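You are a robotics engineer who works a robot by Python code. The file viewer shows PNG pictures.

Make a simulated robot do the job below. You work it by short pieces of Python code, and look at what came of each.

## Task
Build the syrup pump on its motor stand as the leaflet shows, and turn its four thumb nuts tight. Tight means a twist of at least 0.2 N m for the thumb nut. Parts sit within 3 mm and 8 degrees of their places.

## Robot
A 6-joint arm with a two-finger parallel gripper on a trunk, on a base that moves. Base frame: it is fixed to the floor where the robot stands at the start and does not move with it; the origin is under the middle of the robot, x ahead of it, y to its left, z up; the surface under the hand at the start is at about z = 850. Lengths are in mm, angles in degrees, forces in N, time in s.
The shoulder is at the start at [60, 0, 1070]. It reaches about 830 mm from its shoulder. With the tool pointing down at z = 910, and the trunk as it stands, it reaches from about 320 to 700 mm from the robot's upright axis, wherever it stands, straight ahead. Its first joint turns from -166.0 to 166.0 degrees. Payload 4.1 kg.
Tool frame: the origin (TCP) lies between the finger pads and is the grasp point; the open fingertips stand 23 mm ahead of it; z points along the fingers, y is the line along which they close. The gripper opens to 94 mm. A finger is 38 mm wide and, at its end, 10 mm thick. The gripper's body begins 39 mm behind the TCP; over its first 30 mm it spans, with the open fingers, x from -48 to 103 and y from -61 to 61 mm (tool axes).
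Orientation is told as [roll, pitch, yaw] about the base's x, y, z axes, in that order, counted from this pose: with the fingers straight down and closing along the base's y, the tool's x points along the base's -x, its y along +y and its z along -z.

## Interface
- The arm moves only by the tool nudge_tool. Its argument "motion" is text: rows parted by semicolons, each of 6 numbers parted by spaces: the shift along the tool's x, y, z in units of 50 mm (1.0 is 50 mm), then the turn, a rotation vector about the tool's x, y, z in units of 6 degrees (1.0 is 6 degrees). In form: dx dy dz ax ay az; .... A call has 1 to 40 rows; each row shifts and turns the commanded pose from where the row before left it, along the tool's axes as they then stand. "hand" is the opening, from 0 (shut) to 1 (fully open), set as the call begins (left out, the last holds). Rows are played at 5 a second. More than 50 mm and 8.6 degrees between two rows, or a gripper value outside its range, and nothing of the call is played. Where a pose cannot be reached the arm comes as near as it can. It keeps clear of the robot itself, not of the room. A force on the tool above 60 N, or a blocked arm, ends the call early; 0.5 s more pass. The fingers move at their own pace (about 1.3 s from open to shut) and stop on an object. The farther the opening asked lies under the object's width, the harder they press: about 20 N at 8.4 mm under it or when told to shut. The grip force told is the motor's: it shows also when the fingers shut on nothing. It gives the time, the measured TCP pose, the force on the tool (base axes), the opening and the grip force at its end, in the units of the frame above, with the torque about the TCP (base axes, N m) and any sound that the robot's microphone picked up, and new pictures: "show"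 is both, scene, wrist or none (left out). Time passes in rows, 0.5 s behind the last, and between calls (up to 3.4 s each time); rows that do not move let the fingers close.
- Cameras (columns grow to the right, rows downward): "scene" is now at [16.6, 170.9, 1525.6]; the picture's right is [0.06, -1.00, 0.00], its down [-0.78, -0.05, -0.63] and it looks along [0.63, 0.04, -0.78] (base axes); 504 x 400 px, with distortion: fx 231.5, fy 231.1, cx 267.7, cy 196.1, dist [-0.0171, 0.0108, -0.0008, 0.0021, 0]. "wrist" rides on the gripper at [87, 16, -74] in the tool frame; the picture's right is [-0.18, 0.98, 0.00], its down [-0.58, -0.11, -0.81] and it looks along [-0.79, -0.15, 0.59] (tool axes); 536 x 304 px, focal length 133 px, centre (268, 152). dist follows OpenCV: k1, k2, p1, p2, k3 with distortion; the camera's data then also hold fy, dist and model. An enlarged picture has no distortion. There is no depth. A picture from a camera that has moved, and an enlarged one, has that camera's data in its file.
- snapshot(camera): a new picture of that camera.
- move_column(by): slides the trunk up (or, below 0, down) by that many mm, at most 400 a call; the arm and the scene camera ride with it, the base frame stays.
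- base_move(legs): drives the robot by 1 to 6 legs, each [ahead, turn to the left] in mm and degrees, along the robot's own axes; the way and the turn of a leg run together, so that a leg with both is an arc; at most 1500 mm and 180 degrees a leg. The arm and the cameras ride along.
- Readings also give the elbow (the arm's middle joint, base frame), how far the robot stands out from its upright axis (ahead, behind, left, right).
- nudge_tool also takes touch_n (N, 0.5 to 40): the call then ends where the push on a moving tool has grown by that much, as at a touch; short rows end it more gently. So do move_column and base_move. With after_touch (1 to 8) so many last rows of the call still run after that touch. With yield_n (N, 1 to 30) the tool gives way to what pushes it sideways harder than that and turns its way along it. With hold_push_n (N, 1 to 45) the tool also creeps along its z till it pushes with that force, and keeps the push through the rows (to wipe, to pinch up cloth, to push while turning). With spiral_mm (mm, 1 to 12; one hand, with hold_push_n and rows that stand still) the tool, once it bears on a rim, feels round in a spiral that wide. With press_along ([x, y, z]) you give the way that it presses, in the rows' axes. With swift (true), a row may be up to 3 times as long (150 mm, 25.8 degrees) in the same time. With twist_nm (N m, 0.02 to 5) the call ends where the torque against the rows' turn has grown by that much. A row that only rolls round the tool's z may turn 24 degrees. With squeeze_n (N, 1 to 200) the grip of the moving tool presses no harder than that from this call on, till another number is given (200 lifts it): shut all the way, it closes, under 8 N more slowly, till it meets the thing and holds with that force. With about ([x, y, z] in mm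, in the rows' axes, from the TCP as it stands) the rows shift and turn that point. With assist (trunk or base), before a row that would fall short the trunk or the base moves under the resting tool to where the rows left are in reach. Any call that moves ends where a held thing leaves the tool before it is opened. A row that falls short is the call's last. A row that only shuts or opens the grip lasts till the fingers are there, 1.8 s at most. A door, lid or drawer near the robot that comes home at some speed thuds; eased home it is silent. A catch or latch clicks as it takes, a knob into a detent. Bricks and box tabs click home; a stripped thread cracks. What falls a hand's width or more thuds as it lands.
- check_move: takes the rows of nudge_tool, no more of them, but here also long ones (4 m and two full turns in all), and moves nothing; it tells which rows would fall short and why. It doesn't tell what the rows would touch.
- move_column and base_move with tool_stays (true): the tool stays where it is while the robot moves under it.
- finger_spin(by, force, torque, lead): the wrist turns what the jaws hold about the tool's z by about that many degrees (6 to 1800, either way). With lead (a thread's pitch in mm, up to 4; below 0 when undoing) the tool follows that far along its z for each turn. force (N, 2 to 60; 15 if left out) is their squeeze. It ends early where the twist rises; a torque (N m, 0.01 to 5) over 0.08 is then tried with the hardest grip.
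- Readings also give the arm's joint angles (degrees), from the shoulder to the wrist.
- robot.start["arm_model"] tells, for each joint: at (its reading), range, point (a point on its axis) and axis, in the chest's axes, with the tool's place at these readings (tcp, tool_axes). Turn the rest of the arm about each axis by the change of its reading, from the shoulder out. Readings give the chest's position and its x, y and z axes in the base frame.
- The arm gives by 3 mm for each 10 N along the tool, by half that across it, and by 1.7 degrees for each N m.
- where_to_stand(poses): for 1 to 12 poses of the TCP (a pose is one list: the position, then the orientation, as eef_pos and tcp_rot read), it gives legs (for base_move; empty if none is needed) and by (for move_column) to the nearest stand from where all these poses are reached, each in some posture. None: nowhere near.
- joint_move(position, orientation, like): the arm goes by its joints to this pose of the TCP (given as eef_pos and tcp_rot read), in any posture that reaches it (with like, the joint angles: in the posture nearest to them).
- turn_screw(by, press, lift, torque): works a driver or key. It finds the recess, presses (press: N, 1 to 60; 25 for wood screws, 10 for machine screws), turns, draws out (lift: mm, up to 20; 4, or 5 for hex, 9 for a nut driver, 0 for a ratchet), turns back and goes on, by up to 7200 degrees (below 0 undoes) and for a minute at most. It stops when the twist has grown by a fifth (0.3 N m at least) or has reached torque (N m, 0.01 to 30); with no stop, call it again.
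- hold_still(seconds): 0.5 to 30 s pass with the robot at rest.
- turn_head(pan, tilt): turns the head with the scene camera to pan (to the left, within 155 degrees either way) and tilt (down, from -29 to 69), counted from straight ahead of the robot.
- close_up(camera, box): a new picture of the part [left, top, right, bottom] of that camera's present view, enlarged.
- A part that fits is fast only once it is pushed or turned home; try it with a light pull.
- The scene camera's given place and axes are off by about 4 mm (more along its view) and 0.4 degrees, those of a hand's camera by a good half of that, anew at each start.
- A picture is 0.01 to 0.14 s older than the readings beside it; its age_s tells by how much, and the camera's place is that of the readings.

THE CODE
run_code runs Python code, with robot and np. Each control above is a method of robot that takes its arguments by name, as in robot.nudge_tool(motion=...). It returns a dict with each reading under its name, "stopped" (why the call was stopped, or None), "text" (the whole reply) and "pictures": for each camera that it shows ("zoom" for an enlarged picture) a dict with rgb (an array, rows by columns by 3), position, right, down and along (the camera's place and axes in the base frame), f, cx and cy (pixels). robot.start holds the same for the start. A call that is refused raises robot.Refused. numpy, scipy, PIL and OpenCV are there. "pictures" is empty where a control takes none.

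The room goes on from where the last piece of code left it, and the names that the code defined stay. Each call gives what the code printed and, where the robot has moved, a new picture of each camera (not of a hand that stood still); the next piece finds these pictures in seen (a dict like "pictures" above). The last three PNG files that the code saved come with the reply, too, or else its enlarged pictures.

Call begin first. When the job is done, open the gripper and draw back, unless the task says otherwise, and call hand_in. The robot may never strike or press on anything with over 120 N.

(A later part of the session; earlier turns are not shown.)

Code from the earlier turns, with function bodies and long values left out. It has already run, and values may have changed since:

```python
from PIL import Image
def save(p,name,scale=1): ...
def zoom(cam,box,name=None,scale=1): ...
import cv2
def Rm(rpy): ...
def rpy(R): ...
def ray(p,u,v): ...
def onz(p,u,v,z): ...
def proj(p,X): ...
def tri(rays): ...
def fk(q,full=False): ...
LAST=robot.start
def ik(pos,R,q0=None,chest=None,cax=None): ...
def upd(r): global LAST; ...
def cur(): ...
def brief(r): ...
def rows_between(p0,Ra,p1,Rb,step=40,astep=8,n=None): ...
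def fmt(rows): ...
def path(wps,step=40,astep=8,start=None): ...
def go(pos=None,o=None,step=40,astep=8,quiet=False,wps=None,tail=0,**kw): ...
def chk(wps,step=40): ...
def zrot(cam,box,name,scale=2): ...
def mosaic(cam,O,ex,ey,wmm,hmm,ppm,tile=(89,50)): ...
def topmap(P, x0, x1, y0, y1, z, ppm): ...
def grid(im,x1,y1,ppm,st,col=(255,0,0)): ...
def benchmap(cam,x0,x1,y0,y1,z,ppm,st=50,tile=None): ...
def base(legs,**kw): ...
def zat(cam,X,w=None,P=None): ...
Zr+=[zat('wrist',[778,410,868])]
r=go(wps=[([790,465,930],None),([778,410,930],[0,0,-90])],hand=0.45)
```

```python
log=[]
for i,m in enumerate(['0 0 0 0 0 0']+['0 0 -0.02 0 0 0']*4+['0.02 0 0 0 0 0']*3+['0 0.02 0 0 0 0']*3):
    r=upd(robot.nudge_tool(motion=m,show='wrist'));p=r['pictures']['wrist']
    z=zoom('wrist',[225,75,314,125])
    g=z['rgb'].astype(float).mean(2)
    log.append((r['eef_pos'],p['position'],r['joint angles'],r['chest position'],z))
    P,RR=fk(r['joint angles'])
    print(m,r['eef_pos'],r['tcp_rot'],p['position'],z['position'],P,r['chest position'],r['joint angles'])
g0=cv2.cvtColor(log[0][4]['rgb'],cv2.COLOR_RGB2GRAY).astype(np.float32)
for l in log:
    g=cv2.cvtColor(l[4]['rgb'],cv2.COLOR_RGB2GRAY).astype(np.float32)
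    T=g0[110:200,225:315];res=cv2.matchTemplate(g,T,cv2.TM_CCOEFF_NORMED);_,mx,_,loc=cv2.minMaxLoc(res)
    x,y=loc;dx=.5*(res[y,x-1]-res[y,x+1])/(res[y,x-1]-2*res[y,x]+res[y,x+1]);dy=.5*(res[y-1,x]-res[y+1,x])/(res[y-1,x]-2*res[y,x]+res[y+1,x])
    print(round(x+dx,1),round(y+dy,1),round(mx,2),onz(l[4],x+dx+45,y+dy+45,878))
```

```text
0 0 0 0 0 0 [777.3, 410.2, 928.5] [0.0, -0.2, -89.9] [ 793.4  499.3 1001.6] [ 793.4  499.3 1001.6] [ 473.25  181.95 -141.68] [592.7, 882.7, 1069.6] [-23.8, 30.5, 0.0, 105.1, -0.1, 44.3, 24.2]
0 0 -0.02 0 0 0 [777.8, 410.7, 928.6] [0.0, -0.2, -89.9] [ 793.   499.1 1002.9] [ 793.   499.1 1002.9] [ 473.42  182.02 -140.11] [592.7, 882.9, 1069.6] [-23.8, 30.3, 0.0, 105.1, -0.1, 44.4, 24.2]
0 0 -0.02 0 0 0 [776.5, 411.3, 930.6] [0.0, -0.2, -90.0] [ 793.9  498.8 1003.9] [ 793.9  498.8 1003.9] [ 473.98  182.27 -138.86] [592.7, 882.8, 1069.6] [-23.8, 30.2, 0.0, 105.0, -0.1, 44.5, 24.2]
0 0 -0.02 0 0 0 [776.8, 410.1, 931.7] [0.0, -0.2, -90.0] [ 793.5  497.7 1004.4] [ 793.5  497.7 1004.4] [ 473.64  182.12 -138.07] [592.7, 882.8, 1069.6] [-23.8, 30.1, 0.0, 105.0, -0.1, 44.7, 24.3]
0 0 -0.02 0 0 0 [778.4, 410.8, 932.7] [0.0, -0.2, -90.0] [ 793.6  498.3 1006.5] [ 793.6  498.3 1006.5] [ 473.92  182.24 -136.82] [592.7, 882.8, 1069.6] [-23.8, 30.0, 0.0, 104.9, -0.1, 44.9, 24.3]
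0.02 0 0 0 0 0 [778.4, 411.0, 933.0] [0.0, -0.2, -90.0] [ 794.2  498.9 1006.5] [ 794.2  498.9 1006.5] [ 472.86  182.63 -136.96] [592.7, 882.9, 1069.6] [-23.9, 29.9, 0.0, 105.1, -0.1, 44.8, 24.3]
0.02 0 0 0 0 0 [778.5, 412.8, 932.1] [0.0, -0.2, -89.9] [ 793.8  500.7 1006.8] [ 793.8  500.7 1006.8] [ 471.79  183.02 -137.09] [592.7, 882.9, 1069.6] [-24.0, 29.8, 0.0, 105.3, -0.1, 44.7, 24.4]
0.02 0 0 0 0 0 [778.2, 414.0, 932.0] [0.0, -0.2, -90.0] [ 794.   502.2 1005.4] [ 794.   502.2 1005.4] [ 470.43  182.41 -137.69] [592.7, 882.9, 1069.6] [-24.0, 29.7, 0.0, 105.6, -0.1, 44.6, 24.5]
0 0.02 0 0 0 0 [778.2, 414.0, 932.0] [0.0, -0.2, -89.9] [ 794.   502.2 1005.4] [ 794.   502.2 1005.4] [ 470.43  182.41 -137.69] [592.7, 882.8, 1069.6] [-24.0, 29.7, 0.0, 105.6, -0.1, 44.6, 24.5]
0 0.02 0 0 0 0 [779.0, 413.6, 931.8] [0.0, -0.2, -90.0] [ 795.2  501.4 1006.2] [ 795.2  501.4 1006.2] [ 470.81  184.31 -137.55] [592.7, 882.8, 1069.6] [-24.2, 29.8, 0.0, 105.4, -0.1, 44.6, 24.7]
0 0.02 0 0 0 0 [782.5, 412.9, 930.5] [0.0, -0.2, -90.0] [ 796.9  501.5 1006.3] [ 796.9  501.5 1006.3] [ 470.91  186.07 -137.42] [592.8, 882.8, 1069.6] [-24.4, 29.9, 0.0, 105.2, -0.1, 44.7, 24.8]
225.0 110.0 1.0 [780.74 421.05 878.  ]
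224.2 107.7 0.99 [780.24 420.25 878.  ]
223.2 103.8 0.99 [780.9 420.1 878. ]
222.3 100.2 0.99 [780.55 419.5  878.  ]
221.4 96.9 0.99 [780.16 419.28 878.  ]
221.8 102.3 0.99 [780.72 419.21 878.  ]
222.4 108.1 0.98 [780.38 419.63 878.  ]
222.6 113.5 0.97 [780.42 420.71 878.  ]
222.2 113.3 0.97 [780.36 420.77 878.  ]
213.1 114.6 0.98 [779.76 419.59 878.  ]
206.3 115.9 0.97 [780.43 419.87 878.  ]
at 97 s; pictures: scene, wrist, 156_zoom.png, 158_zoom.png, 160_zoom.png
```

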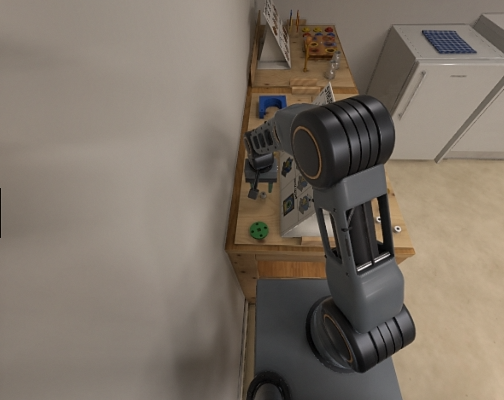

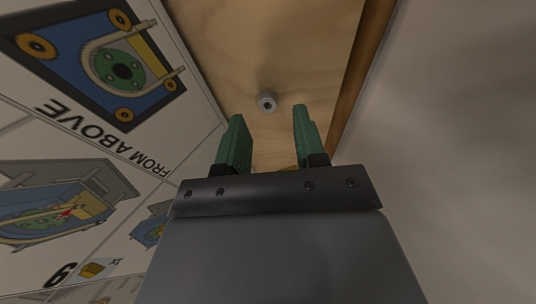

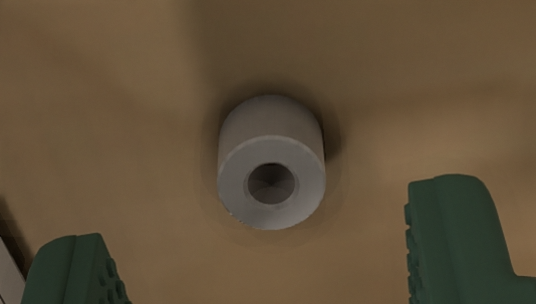

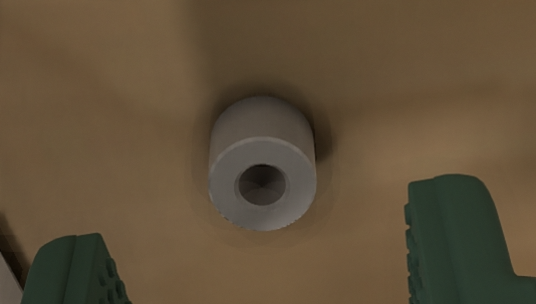

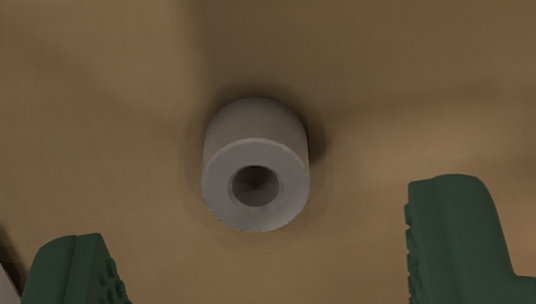

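```python
def hold(hand=None,n=1,**kw):
    k=dict(kw)
    if hand is not None:k['hand']=hand
    r=upd(robot.nudge_tool(motion='; '.join(['0 0 0 0 0 0']*n),**k));brief(r);return r
r=go([780,416,905],[0,0,-90],step=10)
r=go([780,416,889.5],[0,0,-90],step=3,touch_n=6)
r=hold(0,squeeze_n=15)
r=hold(n=3)
za=zat('wrist',[780,416,875],w=134);
r=go([780,416,960],[0,0,-90],step=15)
zb=zat('wrist',cur()[0]+[0,0,-15],w=134);Image.fromarray(np.vstack([za['rgb'],zb['rgb']])).save('a.png')
```

```text
t 98.5 pos [778.3, 416.6, 905.4] rot [0.0, -0.2, -90.0] F [0.0, 0.2, 0.9] M [0.07, -0.01, 0.0] w 41.9 g 0.1 | stop: None
    joints allow a turn about the tool's z of: [140.0, -190.0]
t 100.0 pos [780.1, 416.0, 891.0] rot [0.0, 0.3, -89.9] F [0.5, -0.3, 0.6] M [-0.03, 0.04, -0.01] w 41.9 g 0.1 | stop: None
    joints allow a turn about the tool's z of: [140.0, -190.0]
t 101.6 pos [780.4, 416.1, 891.2] rot [0.0, 0.3, -89.9] F [0.4, -0.7, -0.3] M [0.01, 0.03, -0.03] w 19.2 g 14.3 | stop: None
    mean force: [-0.06, 0.08, 0.03] / joints allow a turn about the tool's z of: [140.0, -190.0]
t 102.3 pos [780.4, 416.1, 891.4] rot [0.0, 0.3, -89.9] F [-0.6, -0.2, -0.4] M [0.0, -0.02, 0.05] w 19.2 g 13.4 | stop: None
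    mean force: [0.11, 0.04, -0.38] / joints allow a turn about the tool's z of: [140.0, -190.0]
t 103.7 pos [780.0, 415.3, 961.5] rot [0.0, 0.3, -89.9] F [1.1, 0.0, 0.1] M [-0.01, -0.01, 0.03] w 19.2 g 13.9 | stop: None
    joints allow a turn about the tool's z of: [140.0, -190.0]
at 104 s; pictures: scene, wrist, a.png
```

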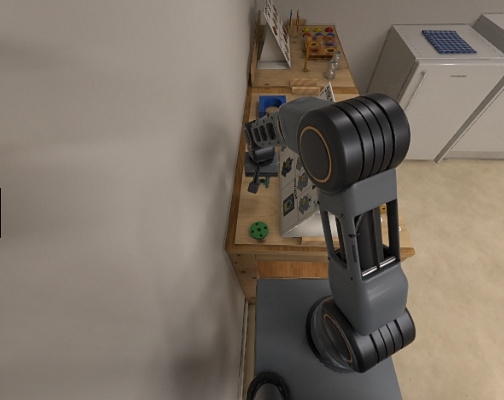

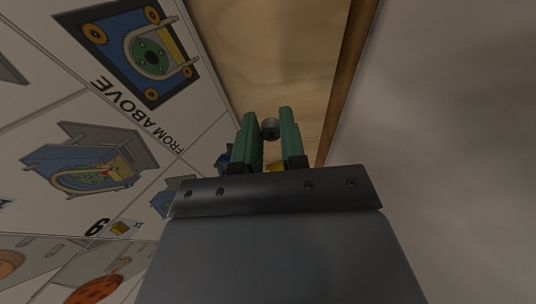

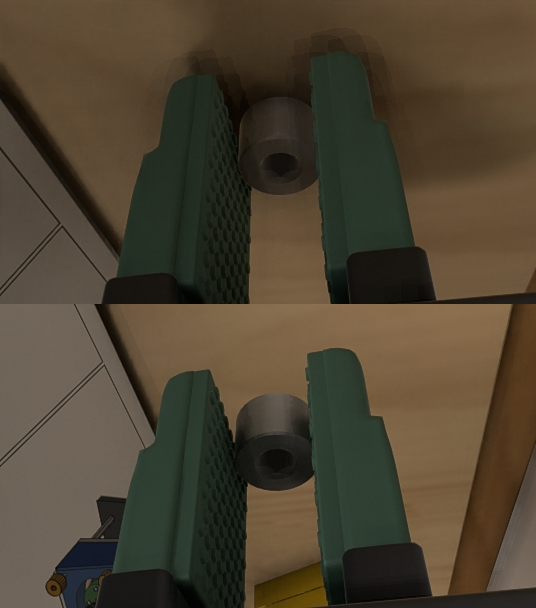

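```python
wps=[([780,416,1205],[0,0,-90]),([590,440,1205],[0,0,-90]),([435,530,1205],[0,0,-90]),([438,558,960],[0,0,-90])]
chk(wps)
r=go(wps=wps,step=35)
upd(robot.turn_head(pan=-35,tilt=62))
```

```text
every row is in reach
t 109.7 pos [437.9, 557.7, 959.4] rot [-0.3, -0.3, -90.0] F [0.5, -0.7, 1.0] M [0.02, -0.03, 0.0] w 19.2 g 14.1 | stop: None
    joints allow a turn about the tool's z of: [200.0, -140.0]
at 111 s; pictures: scene, wrist
```

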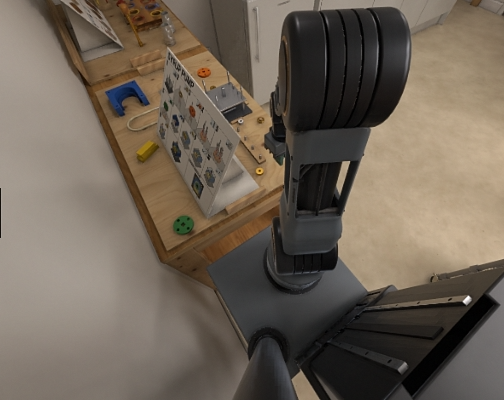

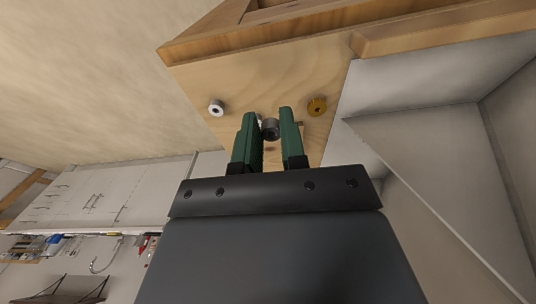

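```python
r=go([445,553,898],[0,0,-90],step=12)
r=go([445,553,884],[0,0,-90],step=1,touch_n=3)
r=hold(0.36,n=2)
r=go([445,553,960],[0,0,-90],step=12,show='wrist');save(r['pictures']['wrist'],'a.png')
wps=[([435,530,1200],[0,0,-90]),([590,440,1200],[0,0,-90]),([788,500,1200],[0,0,-90]),([790,548,960],[0,0,-90])]
chk(wps)
r=go(wps=wps,step=40,hand=0.85)
upd(robot.turn_head(pan=0,tilt=60))
```

```text
t 112.8 pos [444.7, 554.1, 898.6] rot [0.0, 0.1, -90.0] F [0.7, -0.1, 0.0] M [0.0, 0.01, -0.01] w 19.2 g 13.8 | stop: None
    joints allow a turn about the tool's z of: [200.0, -140.0]
t 115.1 pos [444.3, 552.7, 889.5] rot [0.0, 0.1, -90.0] F [0.5, 0.6, 0.9] M [-0.01, 0.02, 0.02] w 19.2 g 14.0 | stop: stopped in row 9: the force on the tool changed by as much as was asked; the commanded pose now lies on the row's line, as far along as the tool got
    joints allow a turn about the tool's z of: [200.0, -140.0] / stopped in row 9: the force on the tool changed by as much as was asked; the commanded pose now lies on the row's line, as far along as the tool got
t 116.0 pos [444.3, 552.7, 889.4] rot [0.0, 0.1, -90.0] F [0.3, -0.6, 0.3] M [0.0, -0.02, 0.0] w 34.4 g 0.1 | stop: None
    mean force: [0.07, -0.09, 0.07] / joints allow a turn about the tool's z of: [200.0, -140.0]
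t 117.6 pos [445.9, 553.9, 961.4] rot [0.0, 0.1, -90.0] F [0.4, -0.4, 1.0] M [-0.01, 0.01, 0.01] w 34.4 g 0.0 | stop: None
    joints allow a turn about the tool's z of: [200.0, -140.0]
every row is in reach
t 123.1 pos [789.3, 548.3, 960.7] rot [0.2, -0.3, -89.9] F [-0.9, 0.1, 0.0] M [0.03, 0.0, -0.04] w 80.6 g 0.0 | stop: None
    joints allow a turn about the tool's z of: [130.0, -200.0]
at 124 s; pictures: scene, wrist, a.png
```

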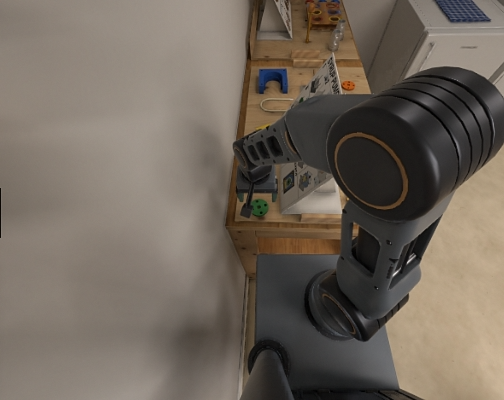

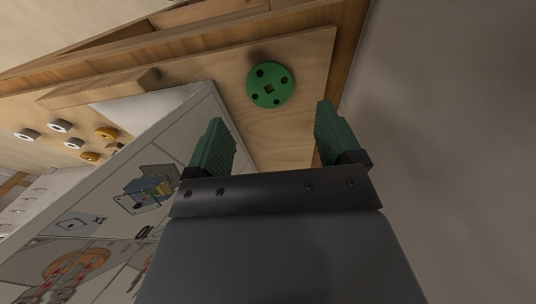

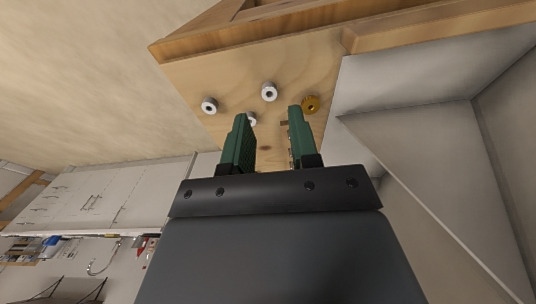

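```python
z=zat('wrist',[790,548,870]);save(z,'a.png',2);Zg=z
zs=zat('scene',[790,548,870]);save(zs,'b.png',2)
def blobs(z,mask,amin=30):
    n,lab,st,cen=cv2.connectedComponentsWithStats(mask.astype(np.uint8))
    return [(st[i],cen[i],lab==i) for i in range(1,n) if st[i,4]>=amin]
rgb=z['rgb'].astype(float);m=(rgb[...,1]>rgb[...,0]*1.3)&(rgb[...,1]>40)
b=max(blobs(z,m),key=lambda t:t[0][4]);cs,hi=cv2.findContours(b[2].astype(np.uint8),cv2.RETR_CCOMP,cv2.CHAIN_APPROX_NONE)
for c in cs:
    if len(c)>30:
        X=np.array([onz(z,u,v,870) for u,v in c[:,0]])[:,:2].astype(np.float32);print(len(c),cv2.fitEllipse(X))
```

```text
834 ((789.7716064453125, 547.7431030273438), (58.99860763549805, 59.96009063720703), 16.20212173461914)
109 ((796.7943115234375, 527.191650390625), (9.42576789855957, 9.496628761291504), 123.70366668701172)
114 ((769.6363525390625, 540.195068359375), (9.305147171020508, 9.486413955688477), 120.65248107910156)
181 ((789.7315063476562, 547.26171875), (13.483887672424316, 13.608132362365723), 107.69392395019531)
133 ((809.8009033203125, 554.2896728515625), (9.375344276428223, 9.501397132873535), 158.5832977294922)
143 ((782.678955078125, 567.26708984375), (9.467287063598633, 9.5670166015625), 117.4259262084961)
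at 124 s; pictures: a.png, b.png
```

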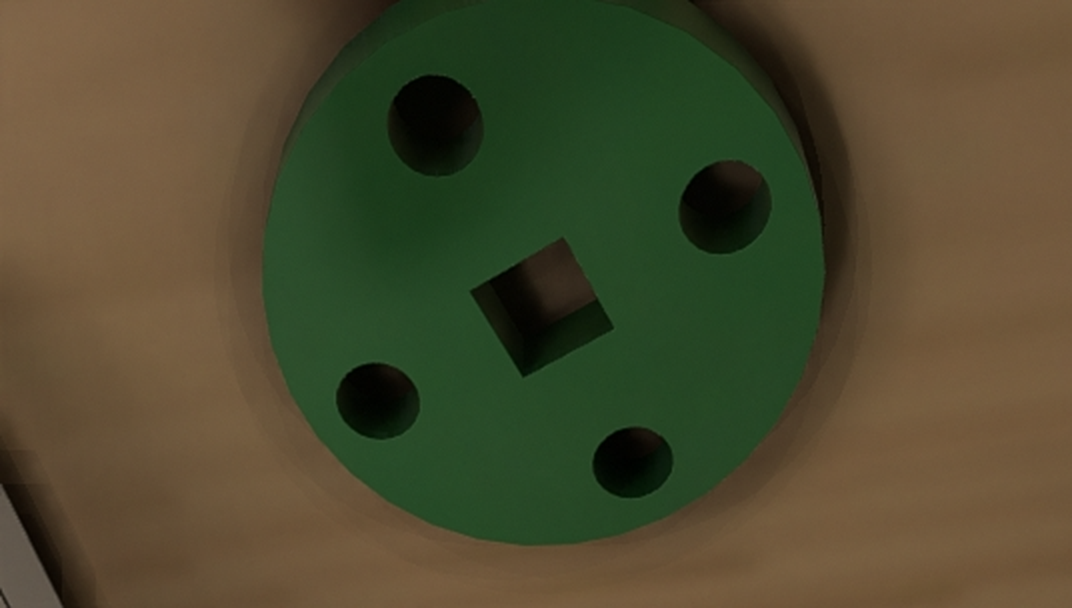

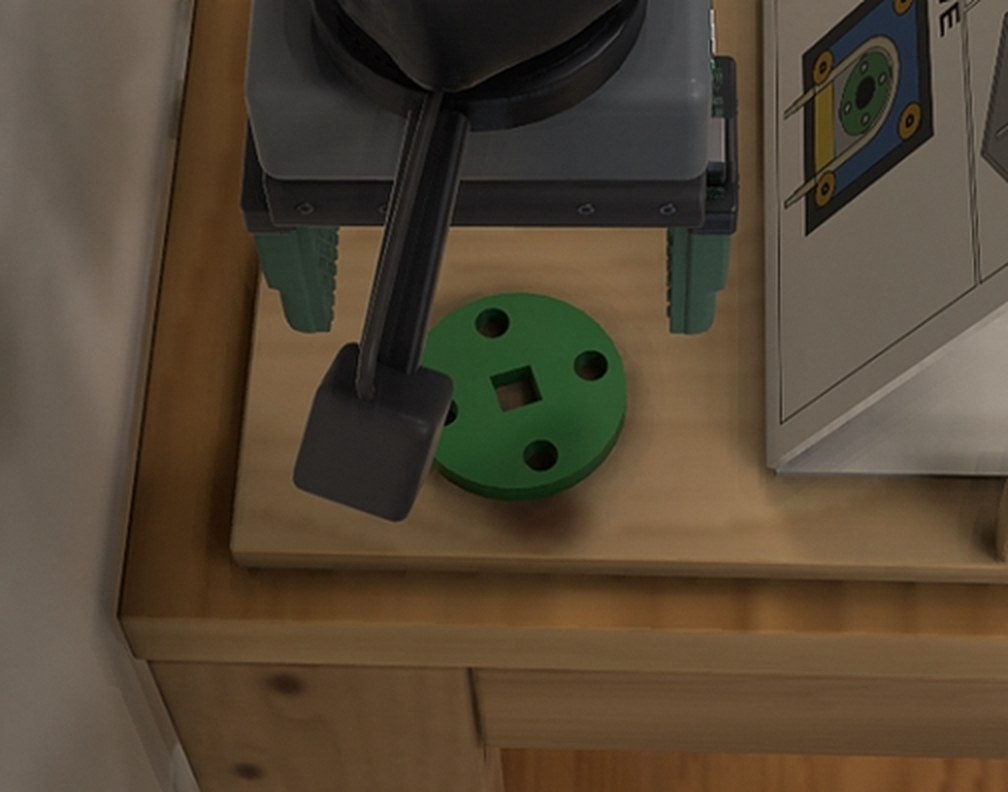

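```python
r=go([790,547,905],[0,0,-70.7],step=10,hand=0.8)
r=go([790,547,886.5],[0,0,-70.7],step=2,touch_n=5)
r=hold(0,squeeze_n=20,n=2)
r=go([790,547,950],[0,0,-70.7],step=12)
zb=zat('wrist',cur()[0]+[0,0,-15],w=178);save(zb,'a.png',2)
```

```text
t 126.0 pos [790.8, 547.3, 904.4] rot [0.0, -0.2, -70.7] F [-0.2, -0.7, -0.3] M [0.0, -0.04, -0.04] w 75.8 g 0.0 | stop: None
    joints allow a turn about the tool's z of: [150.0, -190.0]
t 128.1 pos [788.4, 547.8, 886.2] rot [0.0, -0.2, -70.7] F [-0.8, 0.1, 0.0] M [-0.01, 0.0, 0.01] w 75.8 g 0.1 | stop: None
    joints allow a turn about the tool's z of: [150.0, -190.0]
t 129.5 pos [787.9, 547.3, 886.2] rot [0.2, 0.3, -70.7] F [-0.1, -0.9, -0.2] M [0.0, -0.02, 0.0] w 57.9 g 20.0 | stop: None
    mean force: [0.19, 0.06, 0.3] / joints allow a turn about the tool's z of: [150.0, -190.0]
t 131.2 pos [792.7, 547.5, 948.5] rot [-0.3, 0.4, -70.6] F [-0.4, 0.0, -0.4] M [-0.01, -0.03, 0.01] w 57.9 g 20.2 | stop: None
    joints allow a turn about the tool's z of: [150.0, -190.0]
at 131 s; pictures: scene, wrist, a.png
```

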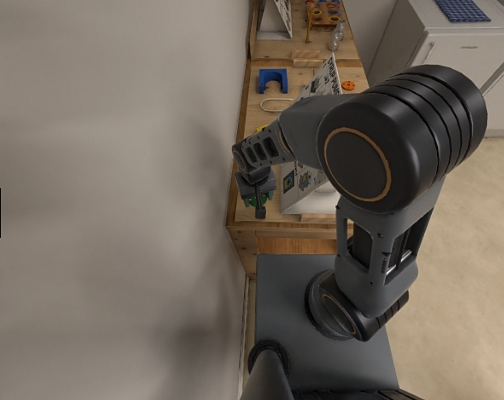

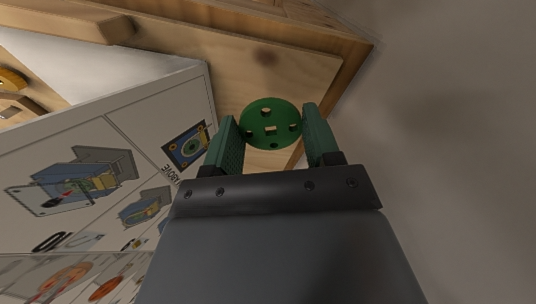

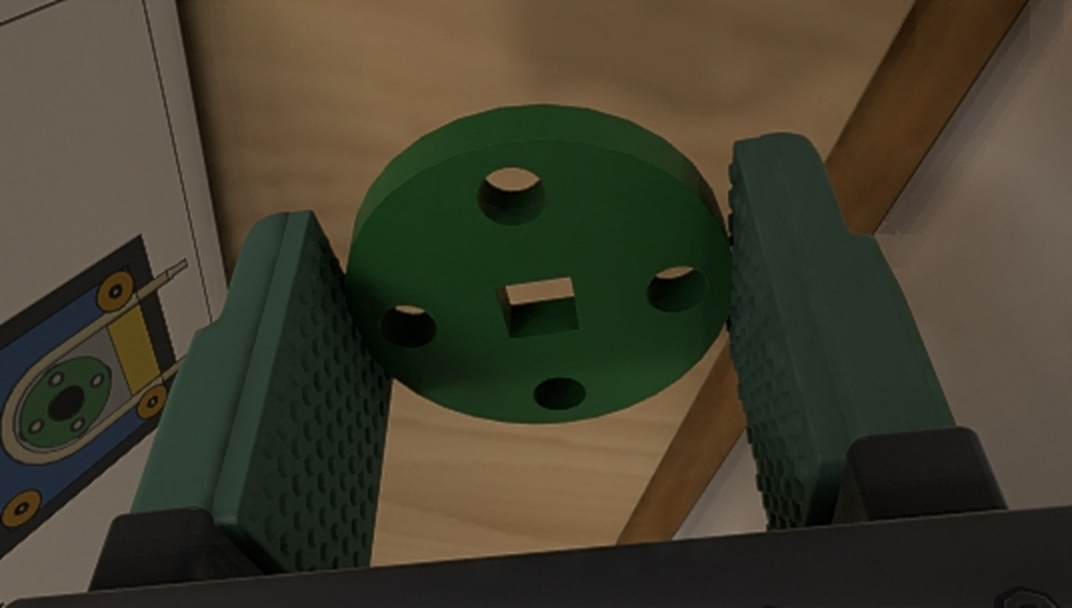

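```python
wps=[([785,500,1200],[0,0,-70]),([590,430,1205],[0,0,-40]),([405,390,1200],[0,0,0]),([410,390,940],[0,0,0])]
chk(wps)
r=go(wps=wps,step=35)
```

```text
every row is in reach
t 137.2 pos [406.1, 390.8, 940.2] rot [-0.2, -0.1, -0.2] F [-0.5, 0.6, 0.1] M [-0.01, 0.0, 0.03] w 57.9 g 19.7 | stop: None
    joints allow a turn about the tool's z of: [280.0, -60.0]
at 137 s; pictures: scene, wrist
```

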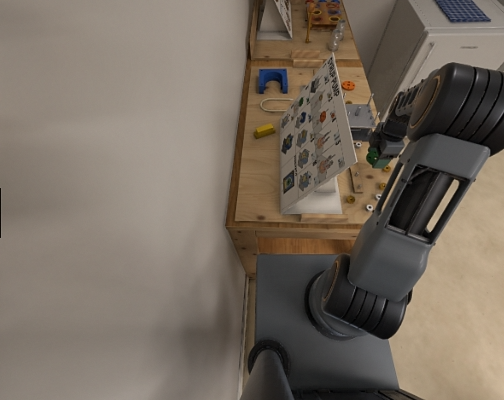

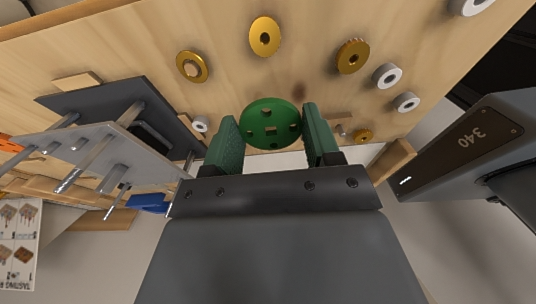

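```python
W=seen['wrist'];print('nut',onz(W,265,38,873),'rack foot',onz(W,335,112,862.5),onz(W,349,110,862.5),'washer',onz(W,191,68,875))
r=go([411,390,893],[0,0,0],step=10)
r=go([411,390,880],[0,0,0],step=1,touch_n=3,show='wrist')
```

```text
nut [351.21 399.63 873.  ] rack foot [448.26 476.88 862.5 ] [448.28 494.66 862.5 ] washer [359.54 325.97 875.  ]
t 138.5 pos [412.5, 389.7, 893.8] rot [-0.2, -0.1, -0.1] F [-0.5, -0.2, -0.2] M [0.02, 0.0, 0.0] w 57.9 g 20.1 | stop: None
    joints allow a turn about the tool's z of: [280.0, -60.0]
t 141.1 pos [412.8, 390.2, 886.3] rot [-0.2, -0.1, -0.2] F [-0.2, 0.3, 0.2] M [0.01, -0.01, 0.0] w 57.9 g 19.9 | stop: stopped in row 11: the force on the tool changed by as much as was asked; the commanded pose now lies on the row's line, as far along as the tool got
    joints allow a turn about the tool's z of: [280.0, -60.0] / stopped in row 11: the force on the tool changed by as much as was asked; the commanded pose now lies on the row's line, as far along as the tool got
at 141 s; pictures: scene, wrist
```

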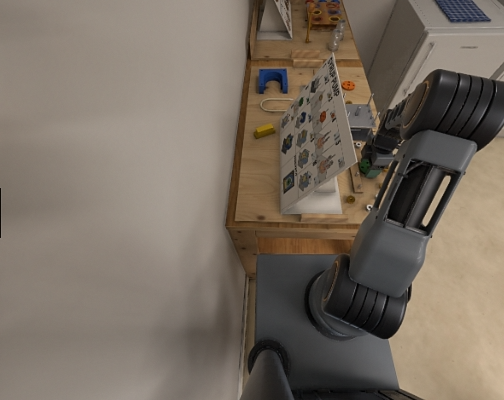

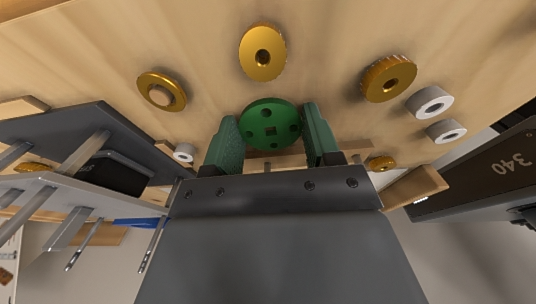

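```python
r=hold(0.76,n=2)
r=go([411,390,950],[0,0,0],step=12,show='wrist');save(r['pictures']['wrist'],'a.png')
wps=[([405,390,1200],[0,0,0]),([590,430,1205],[0,0,-40]),([780,400,1195],[0,0,-66]),([780,300,1050],[0,0,-66]),([778,250,970],[0,0,-66])]
chk(wps)
print(ik([775,224,895],Rm([0,0,-66])))
r=go(wps=wps,step=40,hand=0.9)
Zy=[zat('wrist',[775,224,880],w=134)];save(Zy[0],'b.png',2)
```

```text
t 142.3 pos [412.8, 390.2, 886.3] rot [-0.2, -0.1, -0.2] F [0.4, -0.2, 0.5] M [-0.03, 0.04, -0.03] w 71.8 g 0.0 | stop: None
    mean force: [0.07, -0.18, 0.09] / joints allow a turn about the tool's z of: [280.0, -60.0]
t 143.9 pos [409.5, 388.3, 950.1] rot [0.1, 0.0, 0.2] F [0.2, 0.4, 0.3] M [-0.02, 0.0, 0.01] w 71.8 g 0.2 | stop: None
    joints allow a turn about the tool's z of: [280.0, -60.0]
every row is in reach
(array([-16.51,  65.91,   0.  ,  45.98,   0.  ,  68.1 ,  -7.09]), 0.0)
t 149.3 pos [780.4, 251.8, 968.3] rot [0.1, 0.2, -65.9] F [0.8, 0.2, -0.3] M [0.0, -0.01, 0.0] w 84.8 g 0.0 | stop: None
    joints allow a turn about the tool's z of: [170.0, -160.0]
at 149 s; pictures: scene, wrist, a.png, b.png
```

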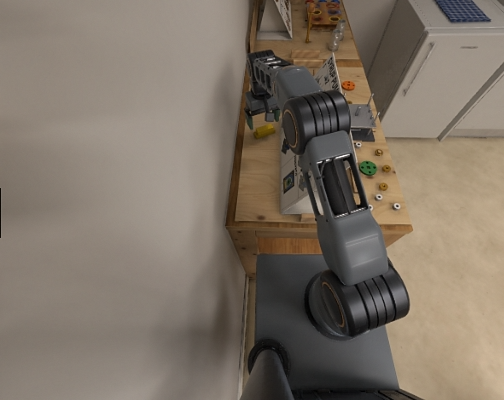

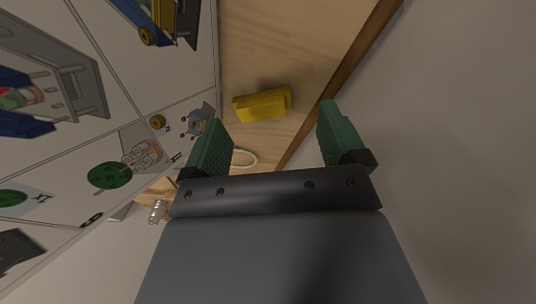

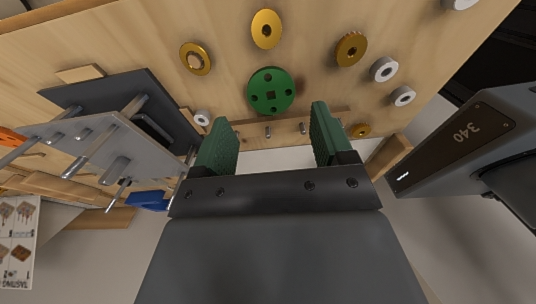

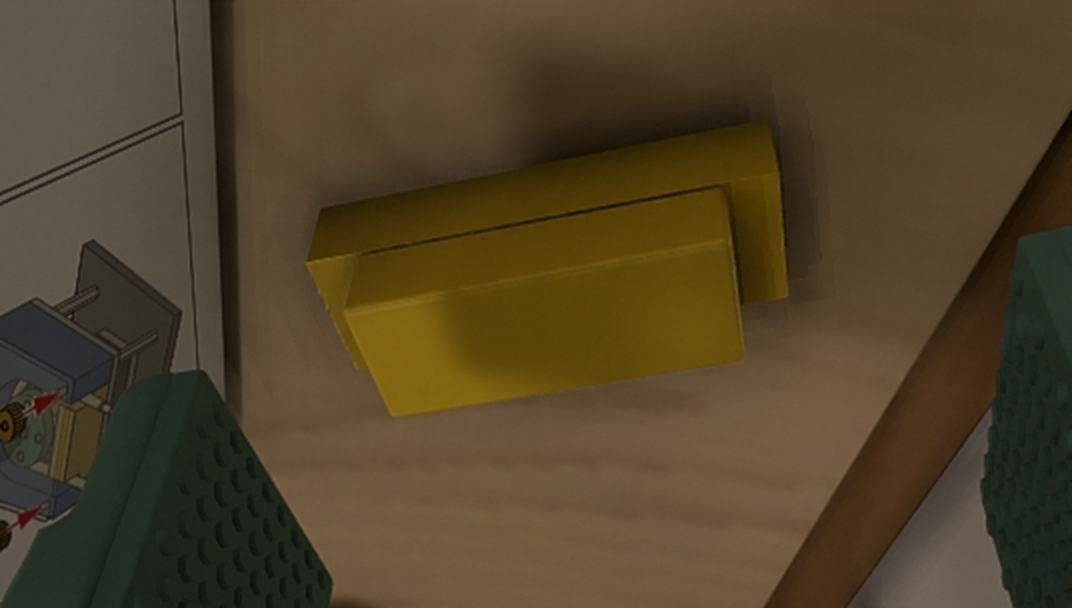

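```python
z=Zy[0]
def px(u,v,s=2): return ((u+.5)/s-.5,(v+.5)/s-.5)
b1=onz(z,*px(322,209),862.5);b2=onz(z,*px(767,123),862.5);print(b1,b2,np.linalg.norm(b1-b2),np.degrees(np.arctan2(*(b2-b1)[1::-1])))
up=np.array([0,0,1.])
s1=tri([(b1,up),ray(z,*px(308,263))]);s2=tri([(b2,up),ray(z,*px(779,171))]);print(s1,s2)
zs=(s1[0][2]+s2[0][2])/2
c1=onz(z,*px(357,255),zs);c2=onz(z,*px(722,185),zs);print(c1,c2,np.linalg.norm(c1-c2))
t1=tri([(c1,up),ray(z,*px(346,312))]);t2=tri([(c2,up),ray(z,*px(731,239))]);print(t1,t2)
zt=(t1[0][2]+t2[0][2])/2
T=np.array([onz(z,*px(*p),zt) for p in [(346,312),(731,239),(743,359),(393,417)]]);print(T,T.mean(0),np.linalg.norm(T[1]-T[2]))
```

```text
[735.32 222.22 862.5 ] [808.97 256.14 862.5 ] 81.0849111700467 24.72976646553439
(array([735.39, 222.21, 879.17]), [0.07, 0.07]) (array([809.18, 256.27, 878.02]), [0.25, 0.25])
[743.61 225.35 878.6 ] [801.01 252.26 878.6 ] 63.40364948422882
(array([743.77, 225.33, 894.44]), [0.16, 0.16]) (array([801.16, 252.34, 894.03]), [0.17, 0.17])
[[743.91 225.15 894.23]
 [801.26 252.53 894.23]
 [810.79 231.3  894.23]
 [753.24 204.22 894.23]] [777.3  228.3  894.23] 23.273569582512415
at 149 s; pictures: none, as the robot has not moved
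```

```python
r=go([777.5,228.3,930],[0,0,-65],step=10,hand=0.82)
r=go([777.5,228.3,904.5],[0,0,-65],step=2.5,touch_n=5)
r=hold(0,squeeze_n=20,n=2)
r=go([779,235,980],[0,0,-65],step=12)
zb=zat('wrist',cur()[0]+[0,0,-15],w=178);save(zb,'a.png',2)
```

```text
t 150.7 pos [776.1, 228.0, 931.0] rot [-0.1, -0.1, -64.9] F [-0.2, -0.2, -0.5] M [-0.01, 0.02, 0.0] w 76.5 g 0.0 | stop: None
    joints allow a turn about the tool's z of: [180.0, -160.0]
t 153.2 pos [777.7, 228.1, 903.9] rot [-0.1, -0.1, -64.9] F [0.5, 0.3, -0.8] M [0.04, -0.02, 0.02] w 76.5 g 0.0 | stop: None
    joints allow a turn about the tool's z of: [180.0, -160.0]
t 154.6 pos [777.8, 228.0, 904.1] rot [-0.1, -0.2, -65.3] F [-0.6, 0.3, 0.6] M [-0.02, -0.01, 0.0] w 62.5 g 20.4 | stop: None
    mean force: [-0.17, 0.28, 0.27] / joints allow a turn about the tool's z of: [180.0, -160.0]
t 156.4 pos [779.8, 236.9, 979.4] rot [0.1, 0.1, -64.7] F [-0.8, 0.2, -1.0] M [-0.01, -0.02, 0.01] w 62.5 g 20.0 | stop: None
    joints allow a turn about the tool's z of: [180.0, -160.0]
at 156 s; pictures: scene, wrist, a.png
```

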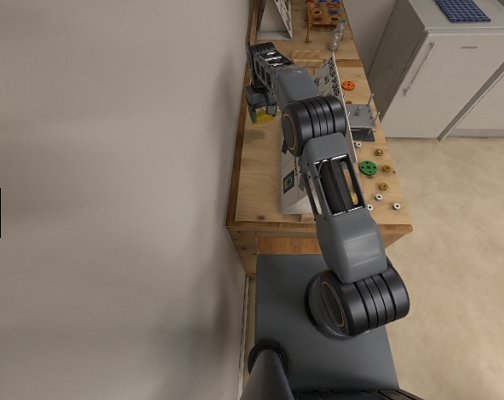

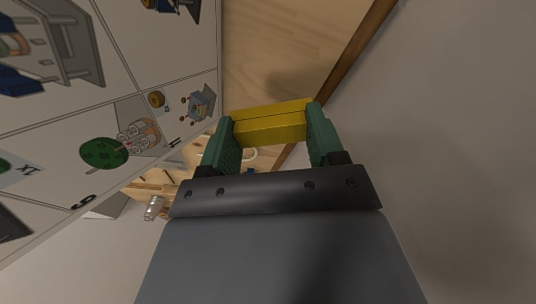

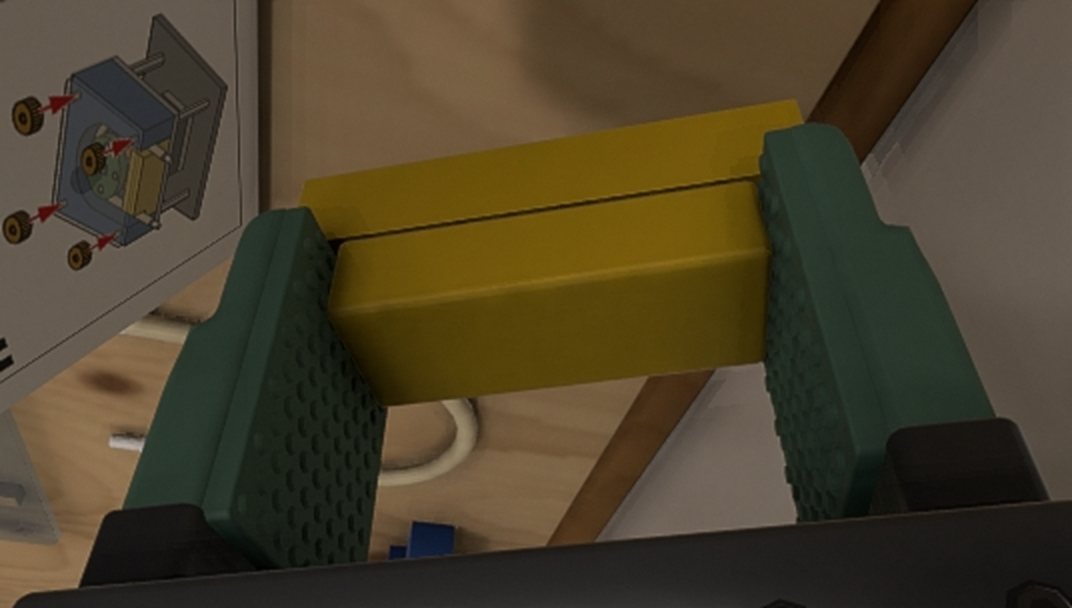

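```python
r=go(wps=[([780,300,1060],[0,0,-70]),([760,450,1200],[0,0,-90])],step=35)
r=upd(robot.move_column(by=88));brief(r)
r=go([595,583,1262],[0,0,-90],step=35)
upd(robot.turn_head(pan=0,tilt=55))
r=base([[-108,0],[-283,29],[-95,0]])
```

```text
t 158.7 pos [759.8, 449.7, 1199.9] rot [-0.1, 0.1, -90.1] F [0.1, -0.3, -1.0] M [-0.01, 0.05, -0.01] w 62.5 g 20.1 | stop: None
    joints allow a turn about the tool's z of: [140.0, -190.0]
t 160.3 pos [760.0, 449.9, 1287.8] rot [-0.1, 0.1, -90.1] F [-0.8, 0.5, -1.1] M [0.0, 0.0, -0.02] w 62.5 g 19.8 | stop: None
t 162.2 pos [595.9, 583.5, 1261.8] rot [-0.1, 0.1, -90.1] F [0.0, -0.3, -0.6] M [0.03, 0.01, 0.0] w 62.5 g 19.6 | stop: None
    joints allow a turn about the tool's z of: [170.0, -170.0]
t 166.8 pos [620.0, 1085.7, 1262.7] rot [-0.2, 0.0, -61.2] F [-0.4, -0.8, -0.8] M [0.04, 0.03, 0.02] w 62.5 g 19.6 | stop: None
base [474.3, 1346.9, -60.5] [350.0, 263.0, 276.0, 268.0]
at 167 s; pictures: scene, wrist
```

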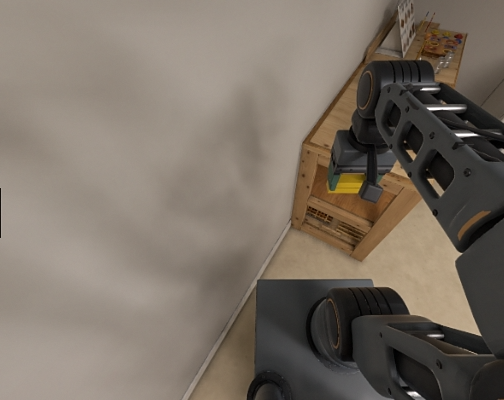

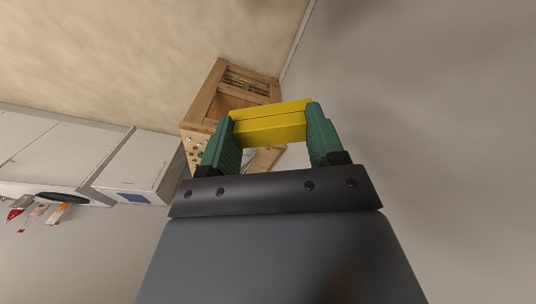

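```python
r=base([[0,-74.5],[810,0],[0,45]])
x,y,h=r['robot x, y, heading']
r=base([[0,-90-h],[y-90,0],[0,90]])
```

```text
t 176.2 pos [-88.2, 475.9, 1261.1] rot [-0.2, -0.2, -89.6] F [-0.5, -0.2, -0.1] M [0.02, 0.01, -0.02] w 62.5 g 19.9 | stop: None
base [-93.2, 773.4, -89.2] [348.0, 257.0, 276.0, 268.0]
t 184.1 pos [206.7, 97.5, 1262.3] rot [-0.1, -0.1, 0.0] F [0.3, -0.3, -0.6] M [0.0, 0.03, -0.03] w 62.5 g 19.7 | stop: None
base [-93.7, 92.9, 0.7] [348.0, 260.0, 276.0, 268.0]
at 184 s; pictures: scene, wrist
```

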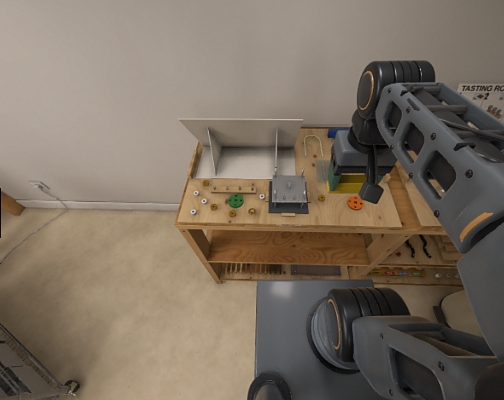

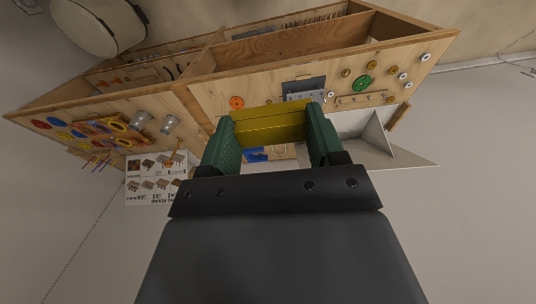

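```python
r=base([[128,0]])
r=go([420,40,1262],[0,0,0],step=35)
r=upd(robot.move_column(by=-150));brief(r)
r=go(wps=[([500,-135,1050],[0,0,0]),([503,-135,950],[0,0,0])],step=30)
upd(robot.turn_head(pan=0,tilt=52))
```

```text
t 185.4 pos [333.4, 99.1, 1263.8] rot [-0.1, -0.2, 0.1] F [-0.3, -0.5, -1.0] M [0.0, -0.05, 0.02] w 62.5 g 20.2 | stop: None
base [32.7, 93.2, 0.3] [346.0, 261.0, 276.0, 268.0]
t 186.5 pos [420.7, 40.6, 1260.8] rot [-0.1, -0.1, 0.1] F [-0.1, 0.1, -0.8] M [0.01, -0.06, 0.0] w 62.5 g 20.2 | stop: None
    joints allow a turn about the tool's z of: [180.0, -160.0]
t 188.9 pos [420.2, 41.4, 1110.7] rot [-0.1, -0.1, 0.1] F [-0.1, 0.0, 0.0] M [0.0, 0.0, -0.01] w 62.5 g 20.4 | stop: None
t 191.4 pos [504.7, -135.6, 949.1] rot [-0.1, -0.1, 0.1] F [-0.3, -0.5, -0.1] M [-0.03, 0.03, 0.01] w 62.5 g 20.0 | stop: None
    joints allow a turn about the tool's z of: [200.0, -140.0]
at 192 s; pictures: scene, wrist
```

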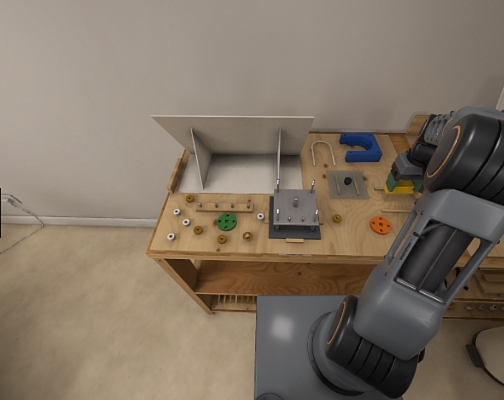

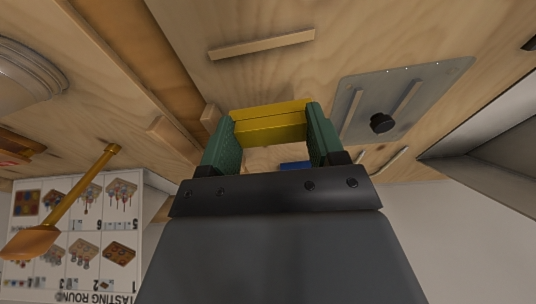

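```python
r=go([503,-135,912],[0,0,0],step=10)
r=go([503,-135,898],[0,0,0],step=1,touch_n=3)
r=hold(0.8,n=2)
r=go([503,-135,970],[0,0,0],step=12,show='wrist');save(r['pictures']['wrist'],'a.png')
r=go(wps=[([470,0,1030],None),([440,188,1030],[0,0,0])],hand=1.0)
z=zat('wrist',[450,188,920],w=200);save(z,'b.png',2)
z=zat('scene',[450,188,920]);save(z,'c.png',2)
```

```text
t 193.7 pos [501.8, -135.0, 912.2] rot [-0.1, -0.1, 0.1] F [0.4, 1.1, -0.2] M [-0.05, 0.03, 0.01] w 62.5 g 19.8 | stop: None
    joints allow a turn about the tool's z of: [200.0, -140.0]
t 196.5 pos [502.7, -136.1, 904.1] rot [0.1, 0.1, -0.2] F [-0.6, 0.3, 0.8] M [-0.04, -0.05, -0.01] w 62.5 g 20.0 | stop: stopped in row 12: the force on the tool changed by as much as was asked; the commanded pose now lies on the row's line, as far along as the tool got
    joints allow a turn about the tool's z of: [200.0, -140.0] / stopped in row 12: the force on the tool changed by as much as was asked; the commanded pose now lies on the row's line, as far along as the tool got
t 197.5 pos [502.7, -136.1, 904.0] rot [0.1, 0.1, -0.2] F [0.1, 1.3, -0.1] M [-0.01, 0.01, 0.03] w 75.5 g 0.1 | stop: None
    mean force: [-0.01, 0.1, 0.22] / joints allow a turn about the tool's z of: [200.0, -140.0]
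t 199.2 pos [502.6, -133.4, 970.8] rot [0.1, 0.1, -0.2] F [0.2, -0.8, 0.2] M [0.03, 0.0, -0.02] w 75.5 g 0.1 | stop: None
    joints allow a turn about the tool's z of: [200.0, -140.0]
t 201.4 pos [439.1, 187.5, 1030.0] rot [0.0, 0.1, 0.1] F [0.1, 0.2, 1.1] M [0.0, 0.02, -0.01] w 93.8 g 0.2 | stop: None
    joints allow a turn about the tool's z of: [150.0, -180.0]
at 201 s; pictures: scene, wrist, a.png, b.png, c.png
```

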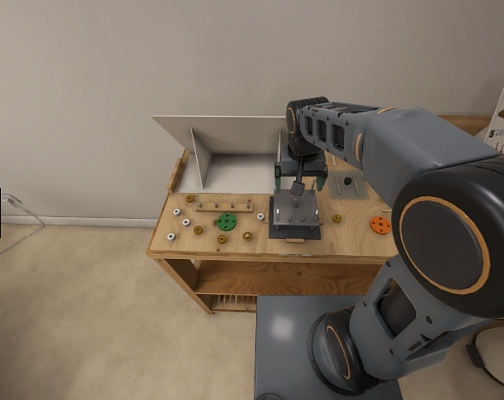

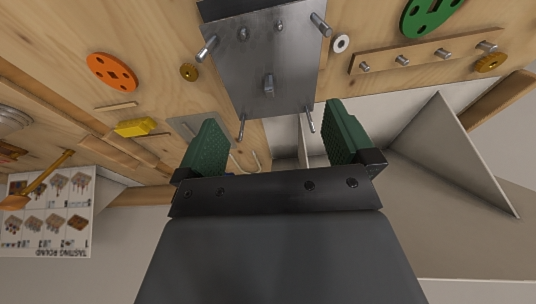

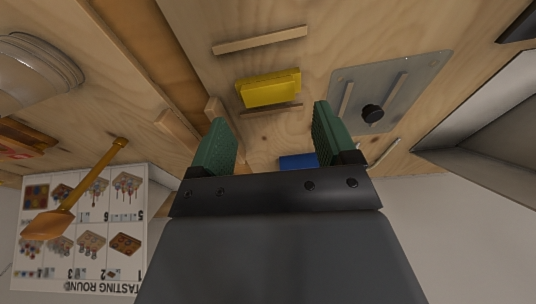

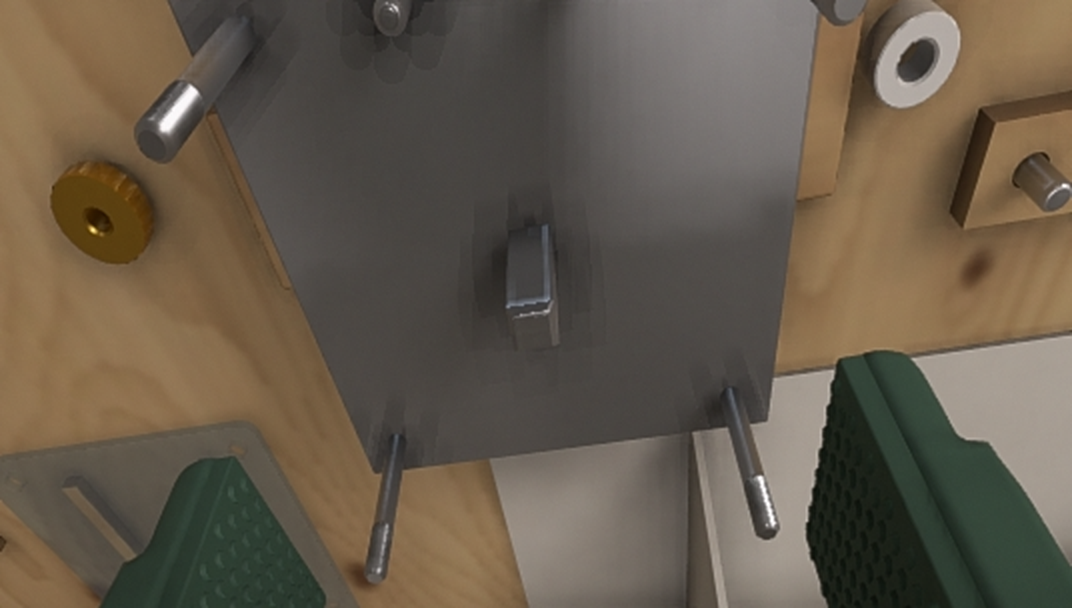

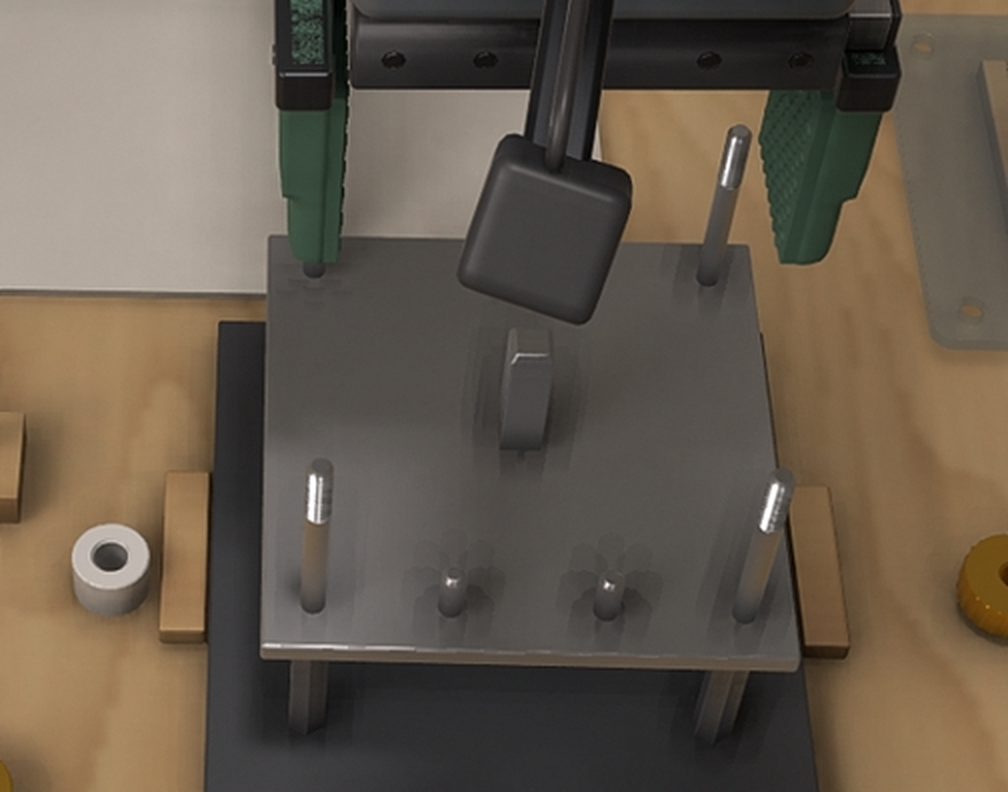

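```python
POSELOG=[]
def snap(cam='wrist'):
    return robot.snapshot(camera=cam)['pictures'][cam]
def tag(z):
    z['rd']={k:np.array(LAST[k],float) for k in ('eef_pos','tcp_rot','joint angles','chest position','chest axes')}
    return z
CAL=[]
C=np.array([405,-70,872.])
views=[([0,0,110],[0,0,0]),([0,0,70],[0,0,0]),([0,0,70],[0,0,45]),([0,0,75],[0,0,90]),([10,10,130],[0,0,90]),([0,0,100],[0,0,135]),
([0,0,90],[12,0,60]),([-10,25,100],[0,12,20]),([10,-25,100],[0,-10,0]),([0,0,170],[0,0,-10]),([0,0,70],[0,0,-45]),([0,0,75],[0,0,-90]),([0,-10,130],[0,0,-90]),([0,0,90],[0,0,-130]),([0,0,100],[-12,0,-60]),([0,30,80],[0,0,-20]),([-15,-20,85],[0,0,0]),([0,0,62],[0,0,0])]
go([430,-30,1030],[0,0,0],quiet=True)
for d,o in views:
    r=go(C+d,o,step=25,quiet=True,tail=2)
    P=snap();dist=np.linalg.norm(P['position']-C)
    CAL.append(tag(zat('wrist',C,w=max(90,min(160,18000/dist)),P=P)))
ims=[cv2.resize(z['rgb'],(268,152)) for z in CAL]
Image.fromarray(np.vstack([np.hstack(ims[i:i+6]) for i in (0,6,12)])).save('a.png');save(CAL[1],'b.png',2)
```

```text
at 231 s; pictures: scene, wrist, a.png, b.png
```

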